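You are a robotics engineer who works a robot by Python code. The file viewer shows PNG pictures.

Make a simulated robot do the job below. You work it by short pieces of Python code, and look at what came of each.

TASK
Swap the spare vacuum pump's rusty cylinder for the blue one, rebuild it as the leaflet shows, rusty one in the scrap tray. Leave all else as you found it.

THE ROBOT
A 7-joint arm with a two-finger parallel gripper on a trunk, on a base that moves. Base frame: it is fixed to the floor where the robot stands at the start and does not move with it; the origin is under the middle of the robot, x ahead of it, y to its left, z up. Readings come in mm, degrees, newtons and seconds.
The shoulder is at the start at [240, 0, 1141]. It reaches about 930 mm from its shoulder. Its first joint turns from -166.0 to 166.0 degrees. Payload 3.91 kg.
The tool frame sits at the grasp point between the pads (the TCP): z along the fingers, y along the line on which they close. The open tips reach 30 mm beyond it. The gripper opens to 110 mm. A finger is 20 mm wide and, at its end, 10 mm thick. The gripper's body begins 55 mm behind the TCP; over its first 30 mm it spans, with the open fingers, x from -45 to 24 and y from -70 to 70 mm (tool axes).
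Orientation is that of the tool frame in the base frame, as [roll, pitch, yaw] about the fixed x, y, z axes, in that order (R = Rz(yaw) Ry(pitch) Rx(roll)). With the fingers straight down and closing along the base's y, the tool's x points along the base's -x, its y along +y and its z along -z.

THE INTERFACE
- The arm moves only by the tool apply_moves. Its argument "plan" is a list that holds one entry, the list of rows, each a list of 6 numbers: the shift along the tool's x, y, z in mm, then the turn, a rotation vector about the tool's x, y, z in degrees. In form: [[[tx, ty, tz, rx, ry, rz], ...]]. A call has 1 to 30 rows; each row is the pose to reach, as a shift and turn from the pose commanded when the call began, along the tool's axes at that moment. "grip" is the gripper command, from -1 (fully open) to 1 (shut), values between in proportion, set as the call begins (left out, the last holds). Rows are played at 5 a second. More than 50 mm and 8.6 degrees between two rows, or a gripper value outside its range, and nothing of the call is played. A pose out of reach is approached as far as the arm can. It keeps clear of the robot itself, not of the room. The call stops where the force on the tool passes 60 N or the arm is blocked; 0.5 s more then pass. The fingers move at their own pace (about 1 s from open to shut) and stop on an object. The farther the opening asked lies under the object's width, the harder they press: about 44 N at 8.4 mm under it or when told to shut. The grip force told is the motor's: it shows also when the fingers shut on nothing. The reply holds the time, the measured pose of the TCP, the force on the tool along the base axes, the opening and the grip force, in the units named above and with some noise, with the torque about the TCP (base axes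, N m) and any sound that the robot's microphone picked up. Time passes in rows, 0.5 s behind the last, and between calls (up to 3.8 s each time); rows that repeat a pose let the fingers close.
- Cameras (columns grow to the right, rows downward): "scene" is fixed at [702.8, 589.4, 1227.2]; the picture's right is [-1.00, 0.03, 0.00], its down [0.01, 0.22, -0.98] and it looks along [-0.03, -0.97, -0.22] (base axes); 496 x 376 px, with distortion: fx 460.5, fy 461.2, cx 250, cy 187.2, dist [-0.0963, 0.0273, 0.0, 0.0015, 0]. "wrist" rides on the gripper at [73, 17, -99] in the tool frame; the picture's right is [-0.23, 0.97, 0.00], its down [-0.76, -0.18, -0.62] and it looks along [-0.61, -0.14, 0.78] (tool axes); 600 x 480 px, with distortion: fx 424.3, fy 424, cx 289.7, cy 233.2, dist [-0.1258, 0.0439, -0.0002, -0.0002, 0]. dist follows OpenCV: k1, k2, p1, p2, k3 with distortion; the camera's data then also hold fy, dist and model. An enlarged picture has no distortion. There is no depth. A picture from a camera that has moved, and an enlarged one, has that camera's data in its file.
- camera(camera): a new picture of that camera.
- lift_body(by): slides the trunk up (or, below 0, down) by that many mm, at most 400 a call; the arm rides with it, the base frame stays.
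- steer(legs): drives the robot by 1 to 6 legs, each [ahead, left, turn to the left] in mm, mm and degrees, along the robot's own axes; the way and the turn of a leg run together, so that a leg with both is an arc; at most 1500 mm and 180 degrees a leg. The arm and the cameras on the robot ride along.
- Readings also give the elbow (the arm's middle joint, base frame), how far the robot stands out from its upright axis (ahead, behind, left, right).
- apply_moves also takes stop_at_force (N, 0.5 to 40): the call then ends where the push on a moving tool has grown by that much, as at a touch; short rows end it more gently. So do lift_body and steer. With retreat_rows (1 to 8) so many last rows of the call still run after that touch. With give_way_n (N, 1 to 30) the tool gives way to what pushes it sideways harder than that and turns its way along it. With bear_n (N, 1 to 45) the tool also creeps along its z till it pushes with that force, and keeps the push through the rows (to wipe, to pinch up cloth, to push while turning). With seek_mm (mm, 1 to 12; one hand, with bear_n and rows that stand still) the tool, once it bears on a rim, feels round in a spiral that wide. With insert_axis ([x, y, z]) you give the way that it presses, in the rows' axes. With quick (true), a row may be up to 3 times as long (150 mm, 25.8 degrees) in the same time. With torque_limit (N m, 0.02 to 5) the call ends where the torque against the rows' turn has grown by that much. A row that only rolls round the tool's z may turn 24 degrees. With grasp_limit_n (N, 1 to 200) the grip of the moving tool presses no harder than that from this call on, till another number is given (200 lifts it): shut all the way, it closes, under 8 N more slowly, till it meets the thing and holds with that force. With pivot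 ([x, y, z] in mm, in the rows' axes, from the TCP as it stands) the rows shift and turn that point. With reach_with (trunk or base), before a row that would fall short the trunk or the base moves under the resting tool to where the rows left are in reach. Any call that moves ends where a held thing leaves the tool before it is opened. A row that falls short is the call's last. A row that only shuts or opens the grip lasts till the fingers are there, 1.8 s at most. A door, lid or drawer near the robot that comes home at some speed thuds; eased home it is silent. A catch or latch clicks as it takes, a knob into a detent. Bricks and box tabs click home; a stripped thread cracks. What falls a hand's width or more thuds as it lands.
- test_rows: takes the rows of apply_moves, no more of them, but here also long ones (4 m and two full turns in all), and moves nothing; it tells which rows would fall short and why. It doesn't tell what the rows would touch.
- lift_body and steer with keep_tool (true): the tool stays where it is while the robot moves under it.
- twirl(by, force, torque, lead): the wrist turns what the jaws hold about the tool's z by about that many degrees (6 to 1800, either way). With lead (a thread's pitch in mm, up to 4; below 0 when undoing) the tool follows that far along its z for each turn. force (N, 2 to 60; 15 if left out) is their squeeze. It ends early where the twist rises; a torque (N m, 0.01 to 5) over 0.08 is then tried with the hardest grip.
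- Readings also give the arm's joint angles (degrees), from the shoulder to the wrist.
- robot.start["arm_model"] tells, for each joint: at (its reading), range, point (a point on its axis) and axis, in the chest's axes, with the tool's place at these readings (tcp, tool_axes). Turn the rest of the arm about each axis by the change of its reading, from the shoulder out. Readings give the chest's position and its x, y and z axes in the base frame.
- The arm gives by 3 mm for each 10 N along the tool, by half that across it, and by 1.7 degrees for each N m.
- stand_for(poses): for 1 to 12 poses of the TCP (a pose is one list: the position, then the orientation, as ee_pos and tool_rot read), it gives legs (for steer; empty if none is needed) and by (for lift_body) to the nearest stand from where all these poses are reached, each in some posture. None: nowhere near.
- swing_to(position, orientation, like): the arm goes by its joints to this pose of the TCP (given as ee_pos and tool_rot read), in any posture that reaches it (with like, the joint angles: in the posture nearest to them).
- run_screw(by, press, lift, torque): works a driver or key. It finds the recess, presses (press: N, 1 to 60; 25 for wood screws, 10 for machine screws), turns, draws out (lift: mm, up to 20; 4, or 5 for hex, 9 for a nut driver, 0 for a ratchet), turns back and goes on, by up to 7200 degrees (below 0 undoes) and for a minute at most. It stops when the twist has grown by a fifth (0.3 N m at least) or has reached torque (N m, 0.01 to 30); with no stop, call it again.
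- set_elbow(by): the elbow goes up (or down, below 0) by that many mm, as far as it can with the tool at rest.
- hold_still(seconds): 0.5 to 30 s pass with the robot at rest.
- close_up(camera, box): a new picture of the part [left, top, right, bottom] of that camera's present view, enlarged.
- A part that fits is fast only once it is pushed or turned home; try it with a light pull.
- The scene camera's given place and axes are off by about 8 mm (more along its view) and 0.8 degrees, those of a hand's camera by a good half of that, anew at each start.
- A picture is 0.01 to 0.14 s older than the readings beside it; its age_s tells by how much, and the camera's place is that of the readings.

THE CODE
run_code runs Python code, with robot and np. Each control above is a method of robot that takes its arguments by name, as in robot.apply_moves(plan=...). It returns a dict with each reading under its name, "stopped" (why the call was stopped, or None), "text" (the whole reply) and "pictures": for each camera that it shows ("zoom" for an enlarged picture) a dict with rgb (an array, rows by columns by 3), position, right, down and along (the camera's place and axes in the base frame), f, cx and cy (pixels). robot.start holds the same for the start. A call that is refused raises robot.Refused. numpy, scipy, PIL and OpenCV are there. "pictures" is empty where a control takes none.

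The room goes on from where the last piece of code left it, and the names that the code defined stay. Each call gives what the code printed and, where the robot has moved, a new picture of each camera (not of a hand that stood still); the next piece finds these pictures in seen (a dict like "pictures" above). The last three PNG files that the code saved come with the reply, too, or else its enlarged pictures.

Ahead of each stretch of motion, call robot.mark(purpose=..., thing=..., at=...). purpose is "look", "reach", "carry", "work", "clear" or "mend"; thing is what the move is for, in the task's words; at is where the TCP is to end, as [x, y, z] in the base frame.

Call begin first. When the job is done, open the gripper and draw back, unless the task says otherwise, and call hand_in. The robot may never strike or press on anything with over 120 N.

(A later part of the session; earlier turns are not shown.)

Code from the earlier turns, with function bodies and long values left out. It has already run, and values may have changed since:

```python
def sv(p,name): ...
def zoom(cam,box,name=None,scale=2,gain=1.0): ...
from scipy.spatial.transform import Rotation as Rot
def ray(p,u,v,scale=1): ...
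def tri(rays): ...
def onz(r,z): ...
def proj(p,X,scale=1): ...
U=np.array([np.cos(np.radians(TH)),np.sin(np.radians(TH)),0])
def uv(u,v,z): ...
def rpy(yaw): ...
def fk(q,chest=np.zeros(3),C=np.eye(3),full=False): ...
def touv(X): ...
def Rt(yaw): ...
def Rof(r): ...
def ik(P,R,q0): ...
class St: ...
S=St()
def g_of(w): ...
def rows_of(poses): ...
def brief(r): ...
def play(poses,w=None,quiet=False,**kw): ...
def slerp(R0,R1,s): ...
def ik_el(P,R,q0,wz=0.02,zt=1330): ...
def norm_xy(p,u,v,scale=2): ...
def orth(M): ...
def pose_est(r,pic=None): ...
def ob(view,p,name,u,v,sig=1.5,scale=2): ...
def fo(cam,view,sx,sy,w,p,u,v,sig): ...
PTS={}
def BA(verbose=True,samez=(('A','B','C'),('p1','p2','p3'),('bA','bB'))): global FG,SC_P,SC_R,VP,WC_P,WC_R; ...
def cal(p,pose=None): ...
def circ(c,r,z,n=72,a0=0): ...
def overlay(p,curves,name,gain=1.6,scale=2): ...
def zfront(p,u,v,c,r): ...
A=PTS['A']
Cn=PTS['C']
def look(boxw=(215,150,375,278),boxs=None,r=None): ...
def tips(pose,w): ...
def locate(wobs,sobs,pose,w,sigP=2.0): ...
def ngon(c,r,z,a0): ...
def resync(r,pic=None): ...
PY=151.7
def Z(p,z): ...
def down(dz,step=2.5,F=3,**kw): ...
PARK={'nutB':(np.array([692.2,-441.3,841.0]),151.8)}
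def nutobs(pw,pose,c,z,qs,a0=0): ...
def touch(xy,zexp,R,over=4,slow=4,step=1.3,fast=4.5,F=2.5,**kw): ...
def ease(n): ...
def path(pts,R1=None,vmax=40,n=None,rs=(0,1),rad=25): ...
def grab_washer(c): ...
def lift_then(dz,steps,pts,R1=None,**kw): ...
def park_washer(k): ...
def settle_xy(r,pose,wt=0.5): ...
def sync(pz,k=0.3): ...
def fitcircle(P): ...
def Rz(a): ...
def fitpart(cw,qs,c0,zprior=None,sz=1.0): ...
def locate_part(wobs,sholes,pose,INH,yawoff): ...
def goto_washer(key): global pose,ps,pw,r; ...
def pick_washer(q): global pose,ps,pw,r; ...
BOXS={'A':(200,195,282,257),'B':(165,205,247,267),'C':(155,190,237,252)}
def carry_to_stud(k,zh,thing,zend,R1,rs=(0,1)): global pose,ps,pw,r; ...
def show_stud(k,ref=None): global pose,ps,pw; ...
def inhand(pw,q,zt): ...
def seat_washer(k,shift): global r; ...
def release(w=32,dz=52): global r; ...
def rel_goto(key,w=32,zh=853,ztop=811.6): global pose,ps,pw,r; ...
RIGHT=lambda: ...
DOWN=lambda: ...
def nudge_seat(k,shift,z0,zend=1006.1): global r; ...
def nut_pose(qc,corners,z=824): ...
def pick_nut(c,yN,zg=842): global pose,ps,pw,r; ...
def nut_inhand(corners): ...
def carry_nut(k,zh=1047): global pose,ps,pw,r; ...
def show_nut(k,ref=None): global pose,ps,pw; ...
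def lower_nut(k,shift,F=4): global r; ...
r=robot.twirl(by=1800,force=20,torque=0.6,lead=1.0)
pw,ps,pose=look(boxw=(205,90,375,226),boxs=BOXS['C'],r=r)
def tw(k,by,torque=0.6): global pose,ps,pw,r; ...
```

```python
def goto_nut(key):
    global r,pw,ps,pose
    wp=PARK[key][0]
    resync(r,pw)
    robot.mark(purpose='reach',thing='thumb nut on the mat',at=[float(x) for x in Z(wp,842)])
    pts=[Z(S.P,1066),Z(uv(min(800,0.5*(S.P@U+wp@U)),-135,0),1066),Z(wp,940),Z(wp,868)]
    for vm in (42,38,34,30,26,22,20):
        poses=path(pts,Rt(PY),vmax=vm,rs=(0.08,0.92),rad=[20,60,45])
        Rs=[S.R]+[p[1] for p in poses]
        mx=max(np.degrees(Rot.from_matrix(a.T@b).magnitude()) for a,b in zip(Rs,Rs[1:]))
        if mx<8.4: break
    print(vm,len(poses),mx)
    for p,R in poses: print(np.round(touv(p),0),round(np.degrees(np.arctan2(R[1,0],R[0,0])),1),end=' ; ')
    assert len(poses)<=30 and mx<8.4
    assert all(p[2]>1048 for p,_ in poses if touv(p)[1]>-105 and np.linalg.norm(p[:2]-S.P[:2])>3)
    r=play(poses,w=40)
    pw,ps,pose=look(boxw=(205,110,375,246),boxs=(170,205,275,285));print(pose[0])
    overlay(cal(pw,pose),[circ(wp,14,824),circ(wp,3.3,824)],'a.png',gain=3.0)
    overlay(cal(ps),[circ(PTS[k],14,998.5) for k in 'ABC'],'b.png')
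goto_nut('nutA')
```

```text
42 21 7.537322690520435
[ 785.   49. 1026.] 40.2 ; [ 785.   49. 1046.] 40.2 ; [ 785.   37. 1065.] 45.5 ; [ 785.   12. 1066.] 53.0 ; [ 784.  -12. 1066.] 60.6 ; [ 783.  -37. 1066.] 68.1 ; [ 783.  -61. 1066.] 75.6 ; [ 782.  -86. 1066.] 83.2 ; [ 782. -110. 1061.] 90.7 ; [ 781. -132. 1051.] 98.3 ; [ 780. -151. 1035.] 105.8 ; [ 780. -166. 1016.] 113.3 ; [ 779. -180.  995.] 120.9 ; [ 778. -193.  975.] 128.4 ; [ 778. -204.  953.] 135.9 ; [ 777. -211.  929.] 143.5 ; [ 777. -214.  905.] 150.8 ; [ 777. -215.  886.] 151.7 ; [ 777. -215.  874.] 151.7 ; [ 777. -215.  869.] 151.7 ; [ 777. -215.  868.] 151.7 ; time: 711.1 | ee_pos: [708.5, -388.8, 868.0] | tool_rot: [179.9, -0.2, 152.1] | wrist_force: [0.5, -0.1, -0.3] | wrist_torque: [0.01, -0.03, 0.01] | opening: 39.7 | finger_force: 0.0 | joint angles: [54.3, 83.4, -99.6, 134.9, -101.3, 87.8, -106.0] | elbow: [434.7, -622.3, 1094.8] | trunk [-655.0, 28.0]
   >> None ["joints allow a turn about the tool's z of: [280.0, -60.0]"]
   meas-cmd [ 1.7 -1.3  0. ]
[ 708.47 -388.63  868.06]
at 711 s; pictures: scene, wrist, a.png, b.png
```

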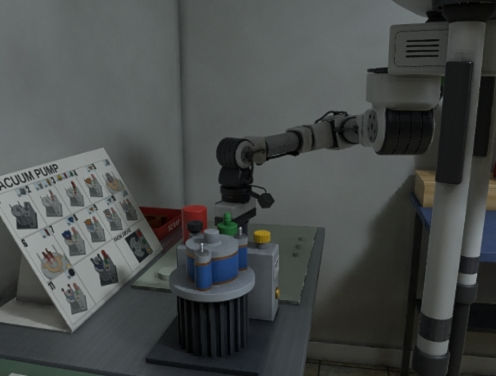

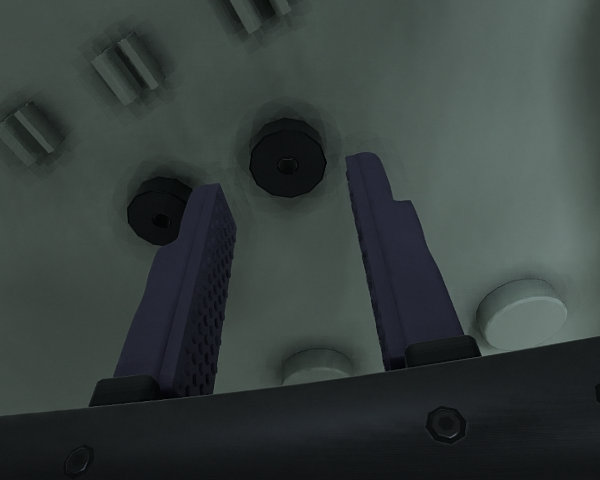

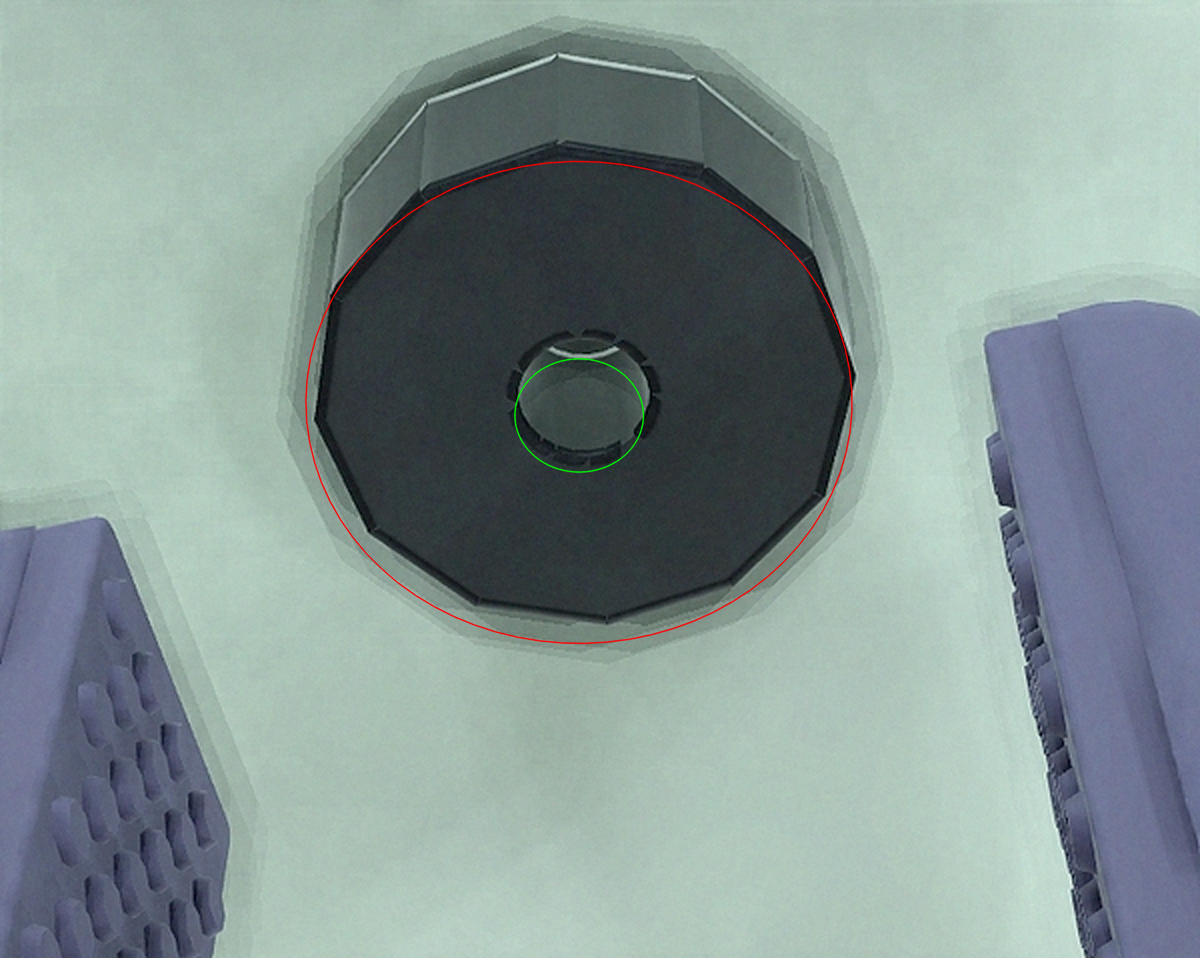

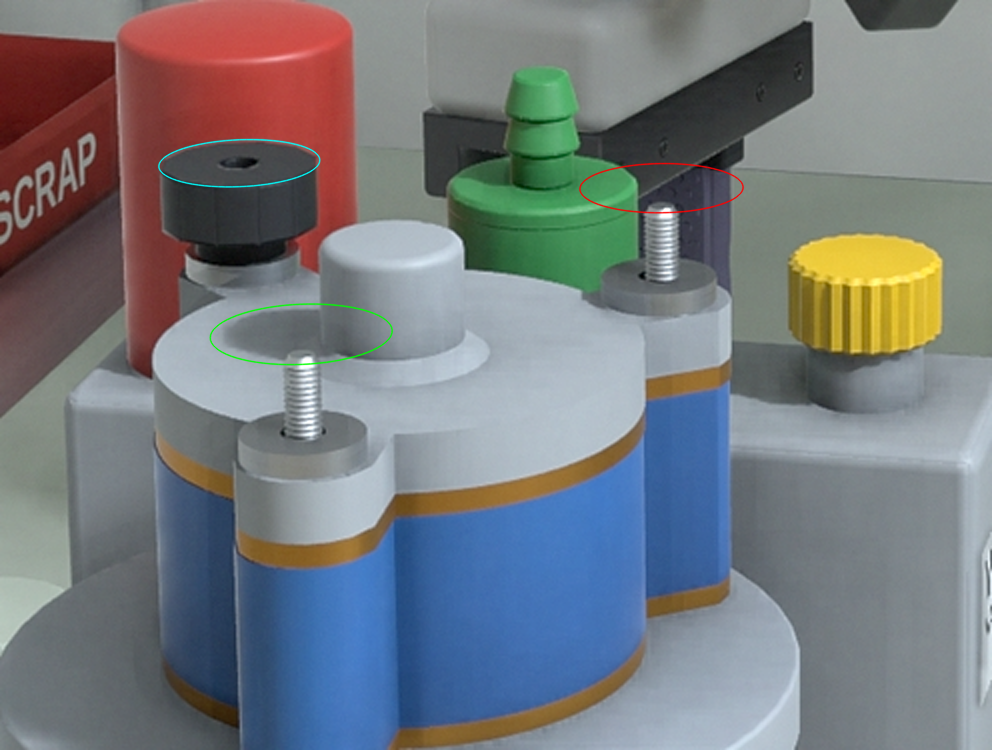

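```python
c,yN=nut_pose((584,397),[(315,420),(856,376),(561,140),(608,624),(331,294),(825,496),(371,532),(814,256)])
print(yN,c-pose[0])
def pick_nut(c,yN,zg=842,k=0.5):
    global r,pw,ps,pose
    sync(pose,k)
    robot.mark(purpose='reach',thing='thumb nut on the mat',at=[float(x) for x in Z(c,zg)])
    poses=path([Z(c,856),Z(c,zg)],Rt(yN),vmax=8,rs=(0,0.6),rad=6)
    r=play(poses,w=36)
    pw,ps,pose=look(boxw=(205,140,375,276));print(pose[0],pose[0]-Z(c,zg))
    overlay(cal(pw,pose),[circ(c,3.3,824),circ(pose[0],3.3,824)],'c.png',gain=3.5)
    if np.linalg.norm((pose[0]-Z(c,zg)))>2.5: print('off');return False
    r=play([(S.P.copy(),S.R)]*4,w=0,grasp_limit_n=25)
    pw,ps,pose=look(boxw=(205,140,375,276));print(pose[0])
    overlay(cal(pw,pose),[circ(pose[0],3.3,824)]+tips(pose,r['opening']),'a.png',gain=3.5)
    return 23<r['opening']<28.5
ok=pick_nut(c,yN,k=0.4);print(ok)
```

```text
centre [ 706.16 -386.58  824.  ] radii [13.88 13.9  14.04 13.92 13.89 13.92 13.83 13.84] corner angle -6.029854607352167 mean of corners [ 706.21 -386.56  824.  ]
158.97014539264785 [ -2.31   2.06 -44.06]
time: 712.6 | ee_pos: [704.7, -386.7, 842.7] | tool_rot: [-179.9, 0.0, 158.9] | wrist_force: [0.4, 0.1, 0.5] | wrist_torque: [0.01, -0.02, -0.02] | opening: 35.7 | finger_force: 0.1 | joint angles: [54.0, 82.7, -104.1, 134.5, -105.0, 85.4, -112.0] | elbow: [433.4, -623.7, 1086.5] | trunk [-655.0, 28.0]
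   >> None ["joints allow a turn about the tool's z of: [290.0, -60.0]"]
   meas-cmd [-1.46 -0.12  0.7 ]
[ 704.86 -386.65  842.81] [-1.3  -0.07  0.81]
time: 714.2 | ee_pos: [704.6, -386.7, 842.4] | tool_rot: [-179.9, -0.1, 158.6] | wrist_force: [0.2, 0.8, -0.1] | wrist_torque: [0.0, 0.01, -0.02] | opening: 25.9 | finger_force: 23.8 | joint angles: [54.0, 82.7, -104.1, 134.5, -105.1, 85.4, -112.0] | elbow: [434.2, -625.8, 1087.1] | trunk [-655.0, 28.0]
   >> None ['mean force: [-0.3, -0.22, -0.09]', "joints allow a turn about the tool's z of: [290.0, -60.0]"]
   meas-cmd [-1.56 -0.12  0.4 ]
[ 704.57 -386.78  842.45]
True
at 714 s; pictures: scene, wrist, c.png, a.png
```

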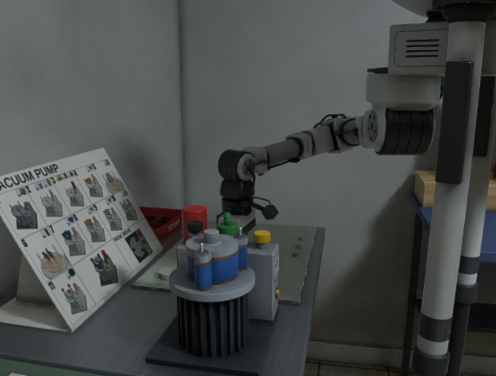

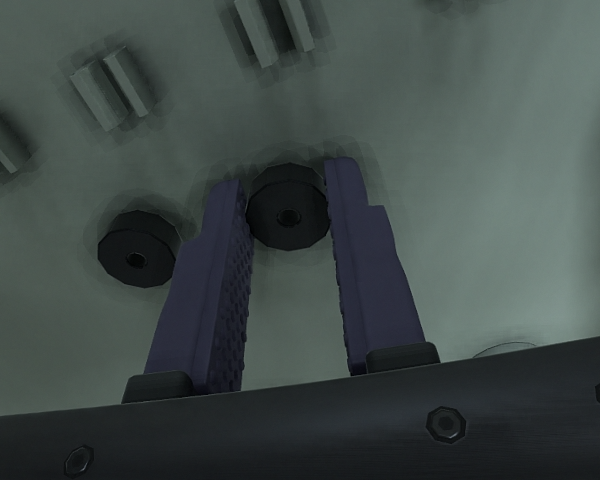

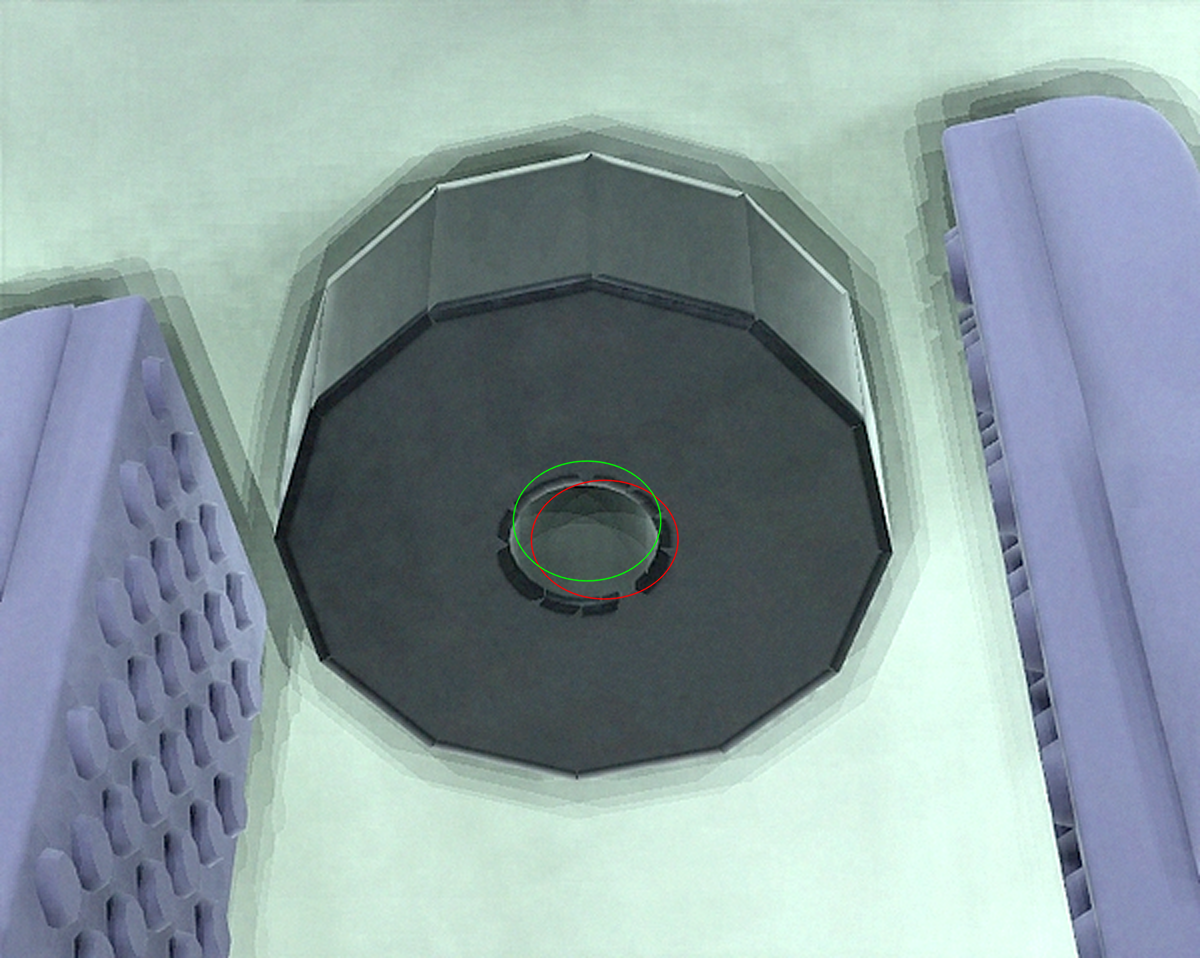

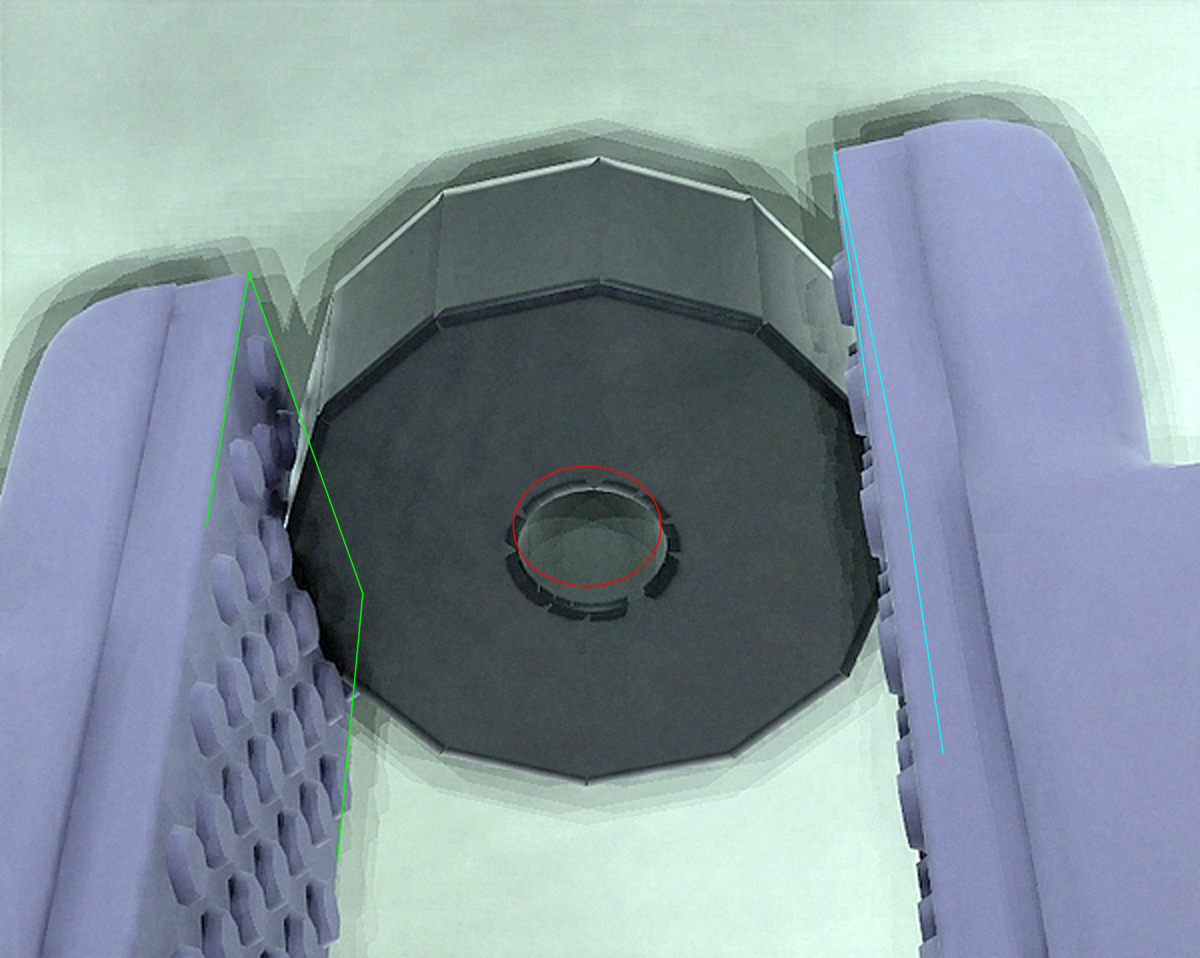

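```python
NH=nut_inhand([(601,277),(587,783),(848,676),(441,753),(735,757),(437,313),(765,321),(320,416)])
print(inhand(pw,(593,548),18.4))
carry_nut('A')
```

```text
nut in hand [-0.75  0.22 17.7 ] [ 0.1  -0.04 -0.05  0.07  0.05  0.03 -0.05 -0.11]
[-1.24  0.05 18.4 ]
time: 717.5 | ee_pos: [700.2, -114.8, 1047.6] | tool_rot: [-179.9, 0.0, 151.8] | wrist_force: [-0.4, 0.5, 0.3] | wrist_torque: [-0.02, -0.01, 0.01] | opening: 25.9 | finger_force: 24.5 | joint angles: [7.4, 106.0, -76.9, 132.0, -69.4, 88.8, -60.9] | elbow: [673.5, -476.3, 1247.9] | trunk [-655.0, 28.0]
   >> None ["joints allow a turn about the tool's z of: [240.0, -110.0]"]
   meas-cmd [-0.25  1.35  0.6 ]
[ 700.21 -115.17 1046.86]
at 718 s; pictures: scene, wrist, a.png, b.png
```

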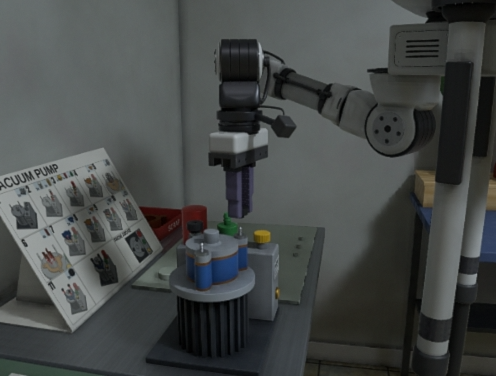

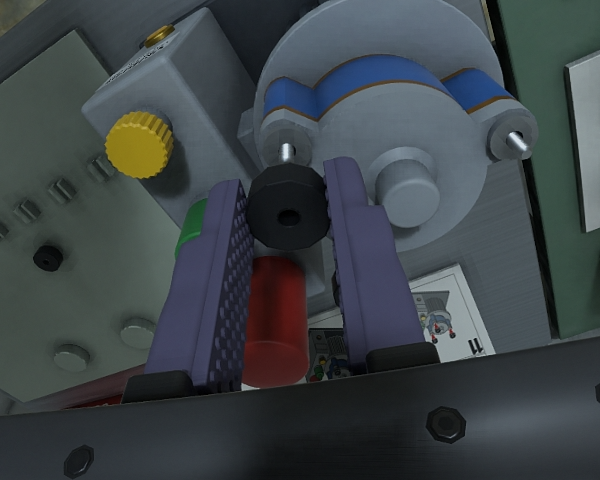

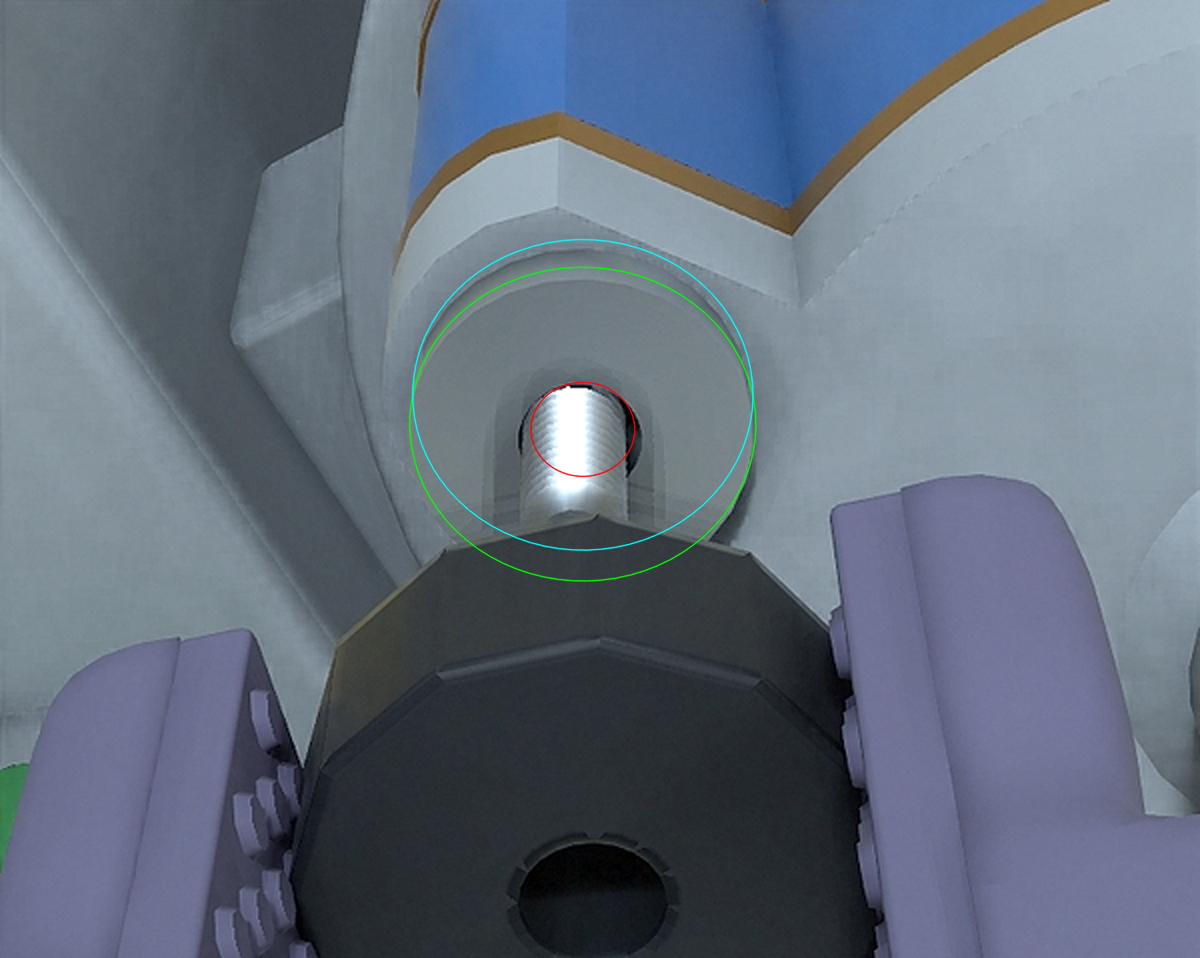

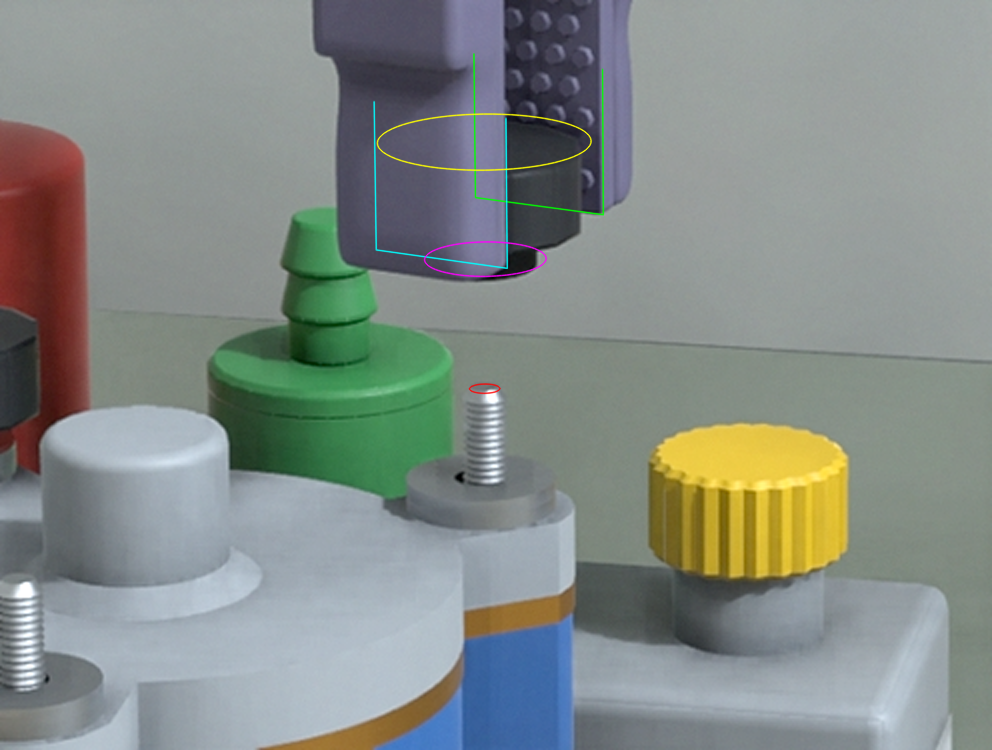

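```python
NH=np.array([-1.25,0.05,18.45])
pz=locate([(pw,573.5,435,Z(A,982.3))],[(ps,599,213,1,-1)],pose,r['opening']);print(pz[0],S.P)
tg=Z(A,1033)-Z(Rt(PY)@Z(NH,0),0);print(tg,tg-pz[0])
sync(pz,0.6);print(S.P,tg-S.P)
r=play(path([tg],Rt(PY),vmax=6))
show_nut('A',tg)
```

```text
resid [-0.41 -0.76  1.23  0.57]
[ 700.42 -114.54 1047.01] [ 700.45 -116.15 1047.  ]
[ 700.09 -115.76 1033.  ] [ -0.33  -1.22 -14.01]
[ 700.44 -115.51 1047.  ] [ -0.35  -0.25 -14.  ]
time: 718.9 | ee_pos: [699.7, -117.2, 1032.1] | tool_rot: [180.0, 0.0, 151.8] | wrist_force: [-0.6, 0.8, 0.3] | wrist_torque: [0.02, 0.0, -0.02] | opening: 25.9 | finger_force: 23.7 | joint angles: [7.4, 105.2, -78.9, 132.9, -71.4, 87.6, -60.5] | elbow: [673.1, -479.0, 1242.1] | trunk [-655.0, 28.0]
   >> None ["joints allow a turn about the tool's z of: [240.0, -110.0]"]
   meas-cmd [-0.39 -1.44 -0.9 ]
[ 699.7  -116.54 1032.  ]
at 719 s; pictures: scene, wrist, a.png, b.png
```

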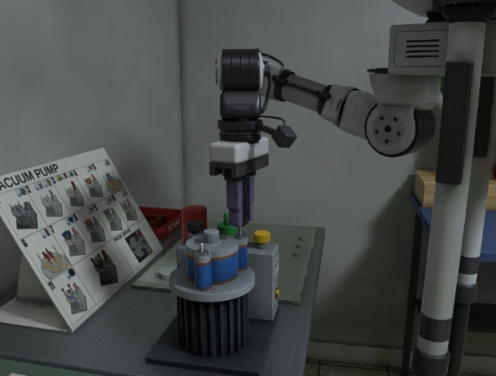

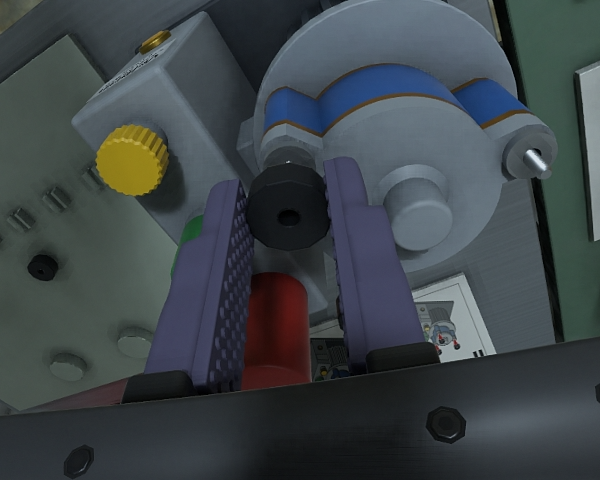

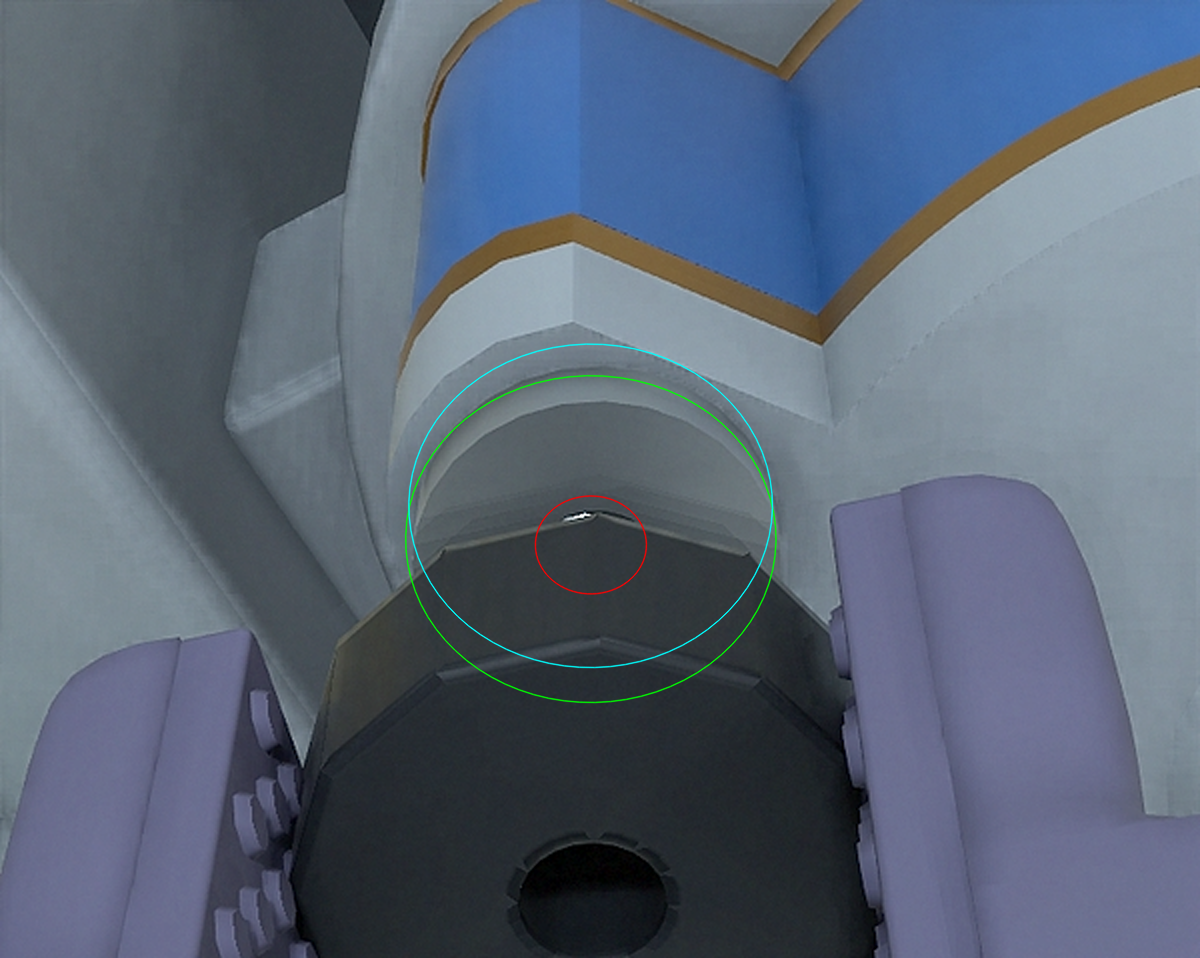

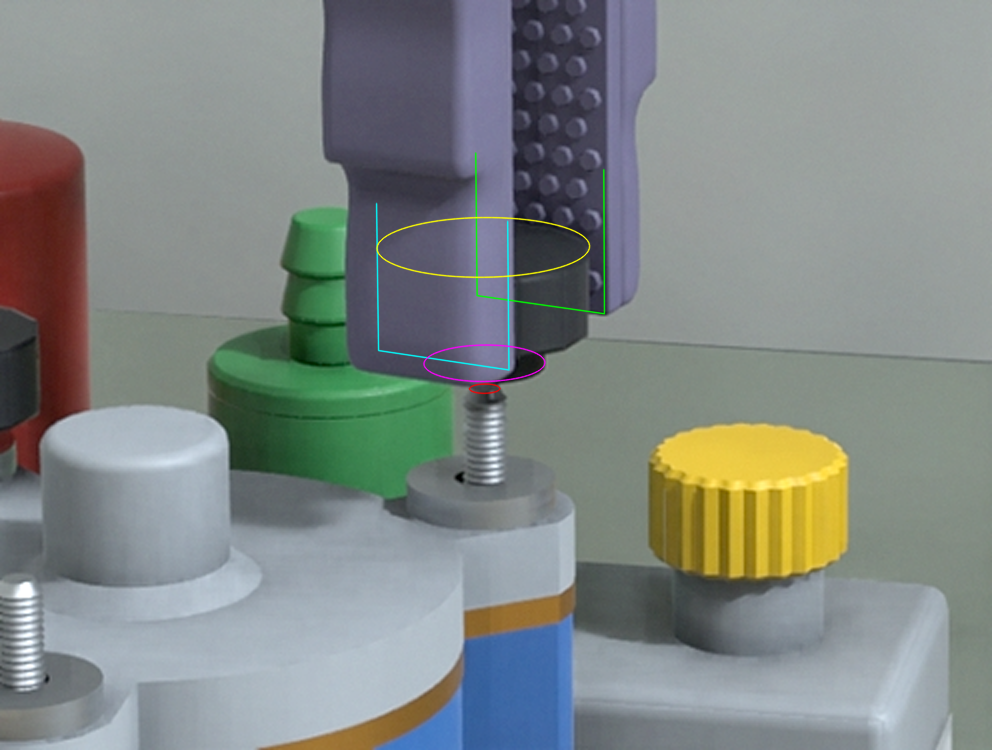

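```python
Xc=onz(ray(cal(pw,pz),558,207,2),978.6);Xd=onz(ray(cal(pw,pz),799,308,2),978.6)
pz2=locate([(pw,574,322,Xc),(pw,832,428,Xd)],[(ps,607,315,1,-1)],pose,r['opening']);print(pz2[0],S.P,tg-pz2[0])
```

```text
resid [ 0.05 -0.03 -0.17 -0.34  0.53  0.37]
[ 699.56 -115.18 1032.78] [ 700.09 -115.76 1033.  ] [ 0.53 -0.58  0.22]
at 719 s; pictures: none, as the robot has not moved
```

```python
lower_nut('A',np.array([0.45,-0.2,0]))
```

```text
time: 721.4 | ee_pos: [699.1, -116.2, 1021.6] | tool_rot: [180.0, 0.0, 151.8] | wrist_force: [0.5, 0.5, -0.4] | wrist_torque: [-0.02, 0.02, -0.02] | opening: 25.8 | finger_force: 23.1 | joint angles: [7.3, 104.5, -80.5, 133.4, -73.0, 86.8, -60.3] | elbow: [676.5, -475.0, 1236.9] | trunk [-656.0, 27.0]
   >> stopped in row 10: the force on the tool changed by as much as was asked; the commanded pose now lies on the row's line, as far along as the tool got ["joints allow a turn about the tool's z of: [240.0, -110.0]", "stopped in row 10: the force on the tool changed by as much as was asked; the commanded pose now lies on the row's line, as far along as the tool got"]
   meas-cmd [-1.44 -0.24  7.5 ]
[ 699.1  -115.54 1021.7 ]
at 721 s; pictures: scene, wrist, a.png, b.png
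```

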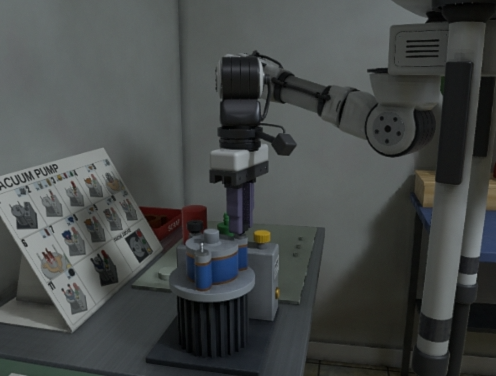

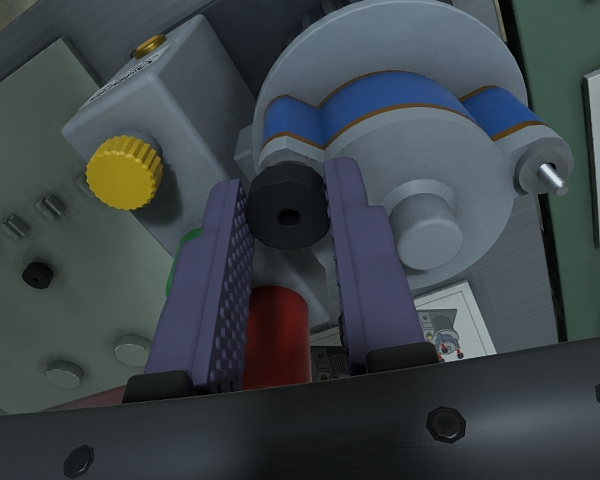

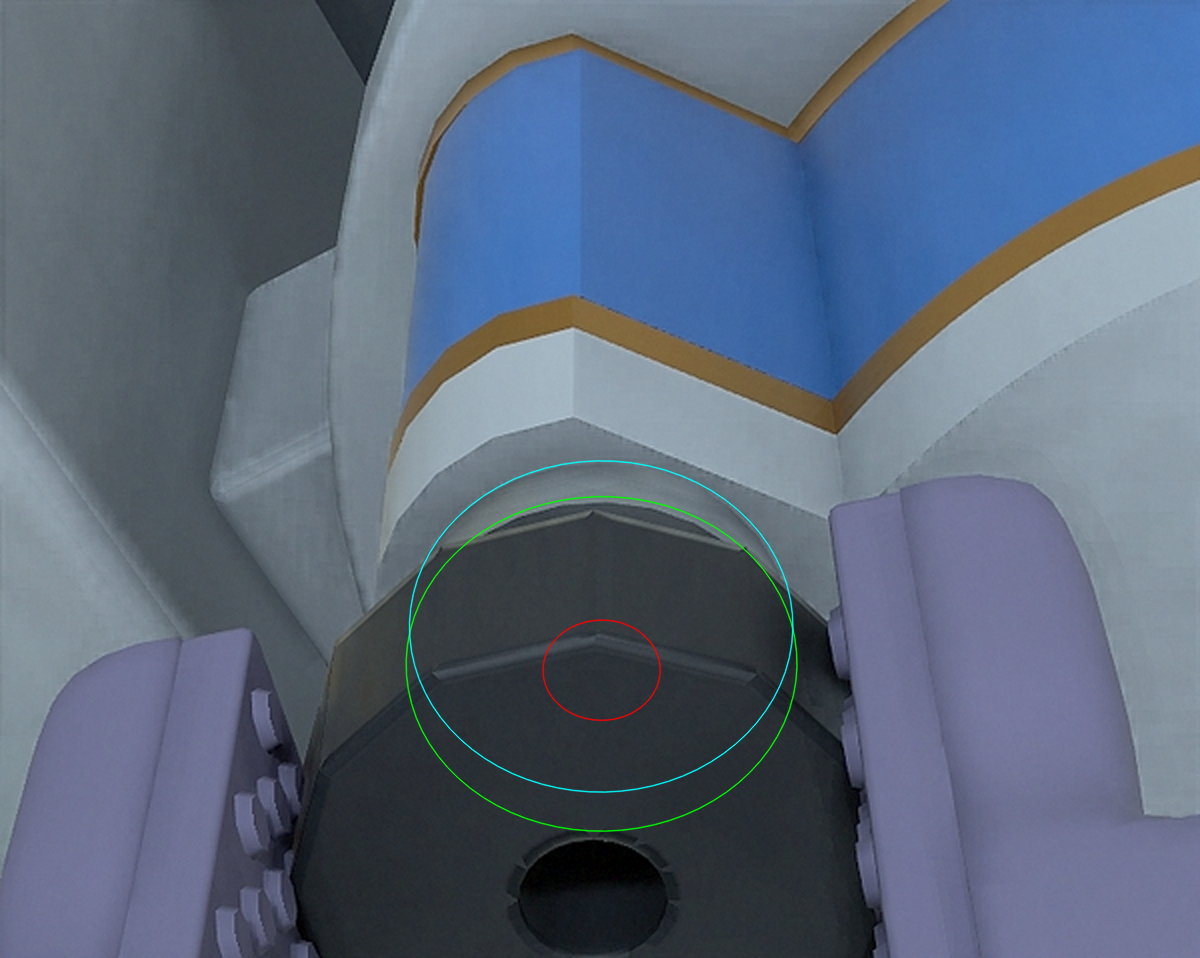

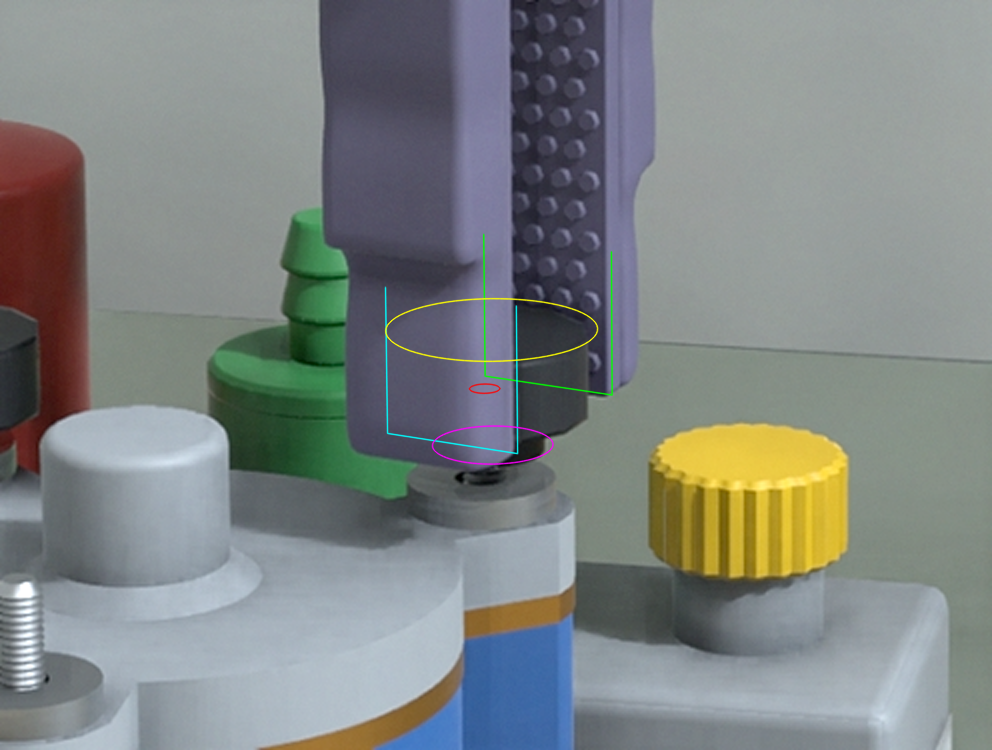

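```python
robot.mark(purpose='work',thing='thumb nut: screw it down',at=[float(x) for x in Z(A,1017)])
tw('A',1800)
```

```text
time: 781.1
ee_pos: [700.5, -118.3, 1020.0]
tool_rot: [179.9, -0.8, -69.5]
wrist_force: [0.9, 1.3, 0.3]
mean force: [0.03, -0.18, -0.07]
wrist_torque: [0.01, -0.02, 0.0]
opening: 40.3
finger_force: 0.2
joint angles: [8.8, 123.7, -88.5, 133.2, -63.5, 69.3, 154.0]
elbow: [636.8, -450.1, 1341.0]
trunk travel left (down, up): [-656.0, 27.0]
robot x, y, heading: [202.6, -126.7, -35.6]
stands out: [619.0, 340.0, 360.0, 340.0]
chest position: [315.9, -211.0, 1140.9]
chest axes: [[0.8166, -0.5772, 0.0], [0.5772, 0.8166, 0.0], [0.0, 0.0, 1.0]]
fingers rolled: 1120.0
strokes: 7 None
[ 700.54 -117.41 1020.28]
at 781 s; pictures: scene, wrist, b.png, a.png
```

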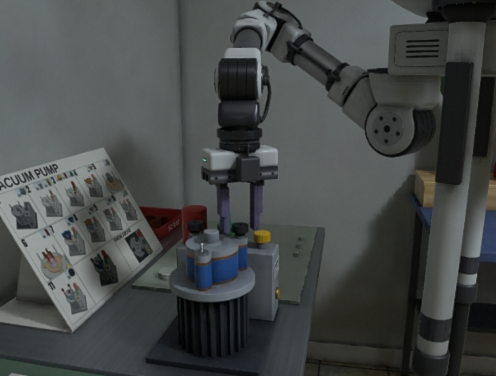

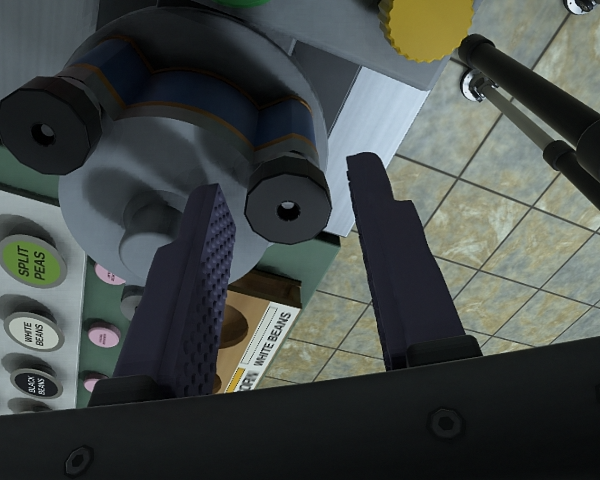

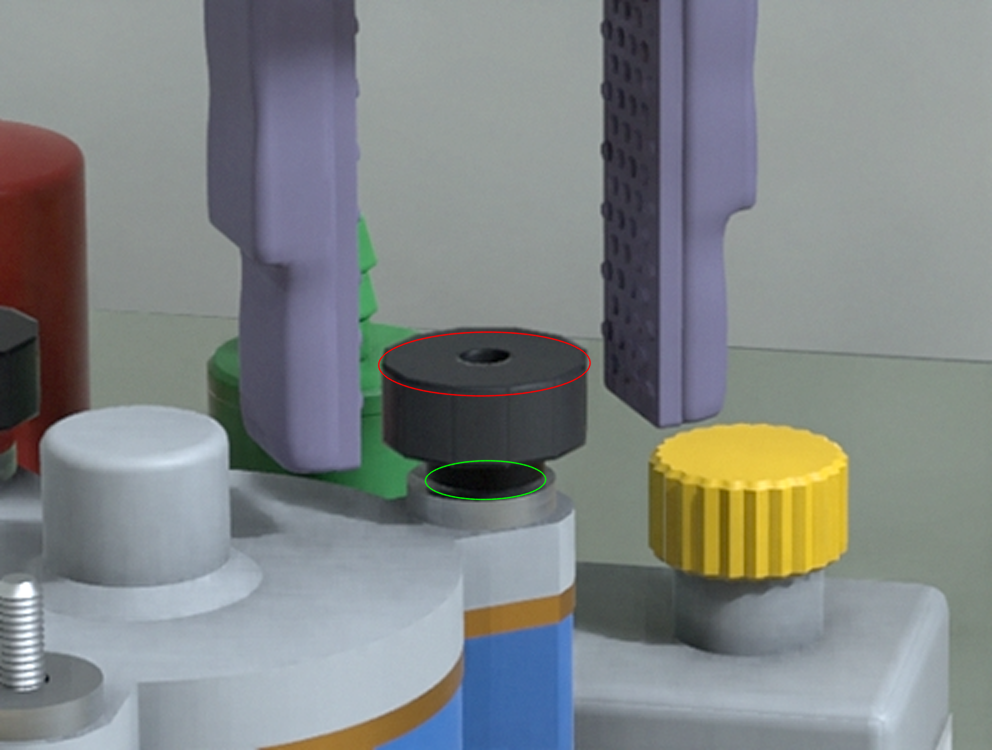

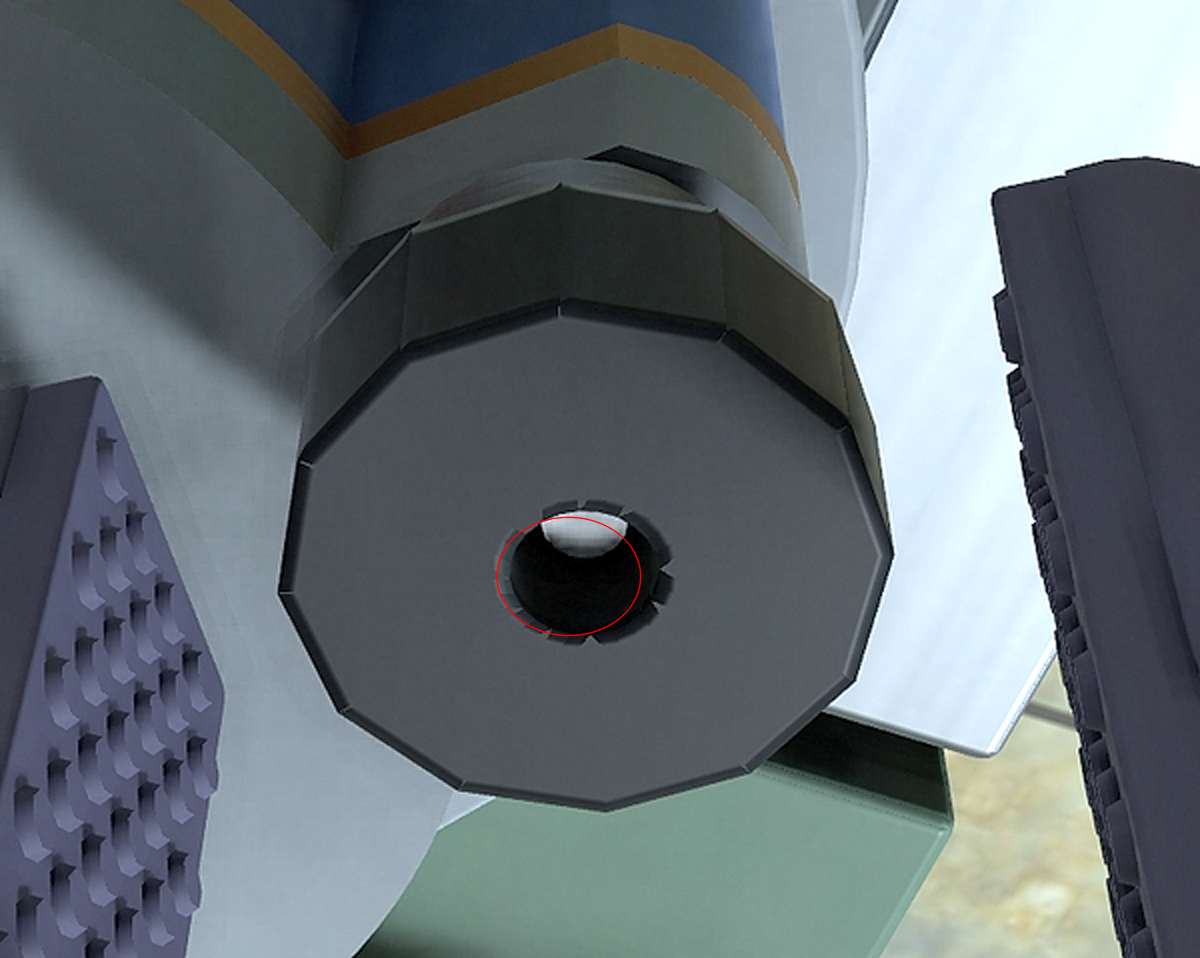

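```python
tw('A',720)
```

```text
time: 824.7
ee_pos: [700.4, -118.2, 1019.6]
tool_rot: [179.4, 0.3, 77.6]
wrist_force: [0.8, -0.4, 0.4]
mean force: [0.12, -0.02, 0.0]
wrist_torque: [-0.01, 0.03, 0.04]
opening: 40.3
finger_force: 0.0
joint angles: [7.5, 106.7, -81.7, 133.5, -72.7, 84.8, 13.6]
elbow: [674.6, -474.6, 1249.1]
trunk travel left (down, up): [-656.0, 27.0]
robot x, y, heading: [202.6, -126.7, -35.6]
stands out: [661.0, 340.0, 397.0, 340.0]
chest position: [315.9, -211.0, 1140.9]
chest axes: [[0.8166, -0.5772, 0.0], [0.5772, 0.8166, 0.0], [0.0, 0.0, 1.0]]
fingers rolled: 390.0
strokes: 5
stopped: the twist at the wrist rose to the torque asked for the twist at the wrist rose to the torque asked for
[ 700.76 -117.44 1018.76]
at 825 s; pictures: scene, wrist, b.png, a.png
```

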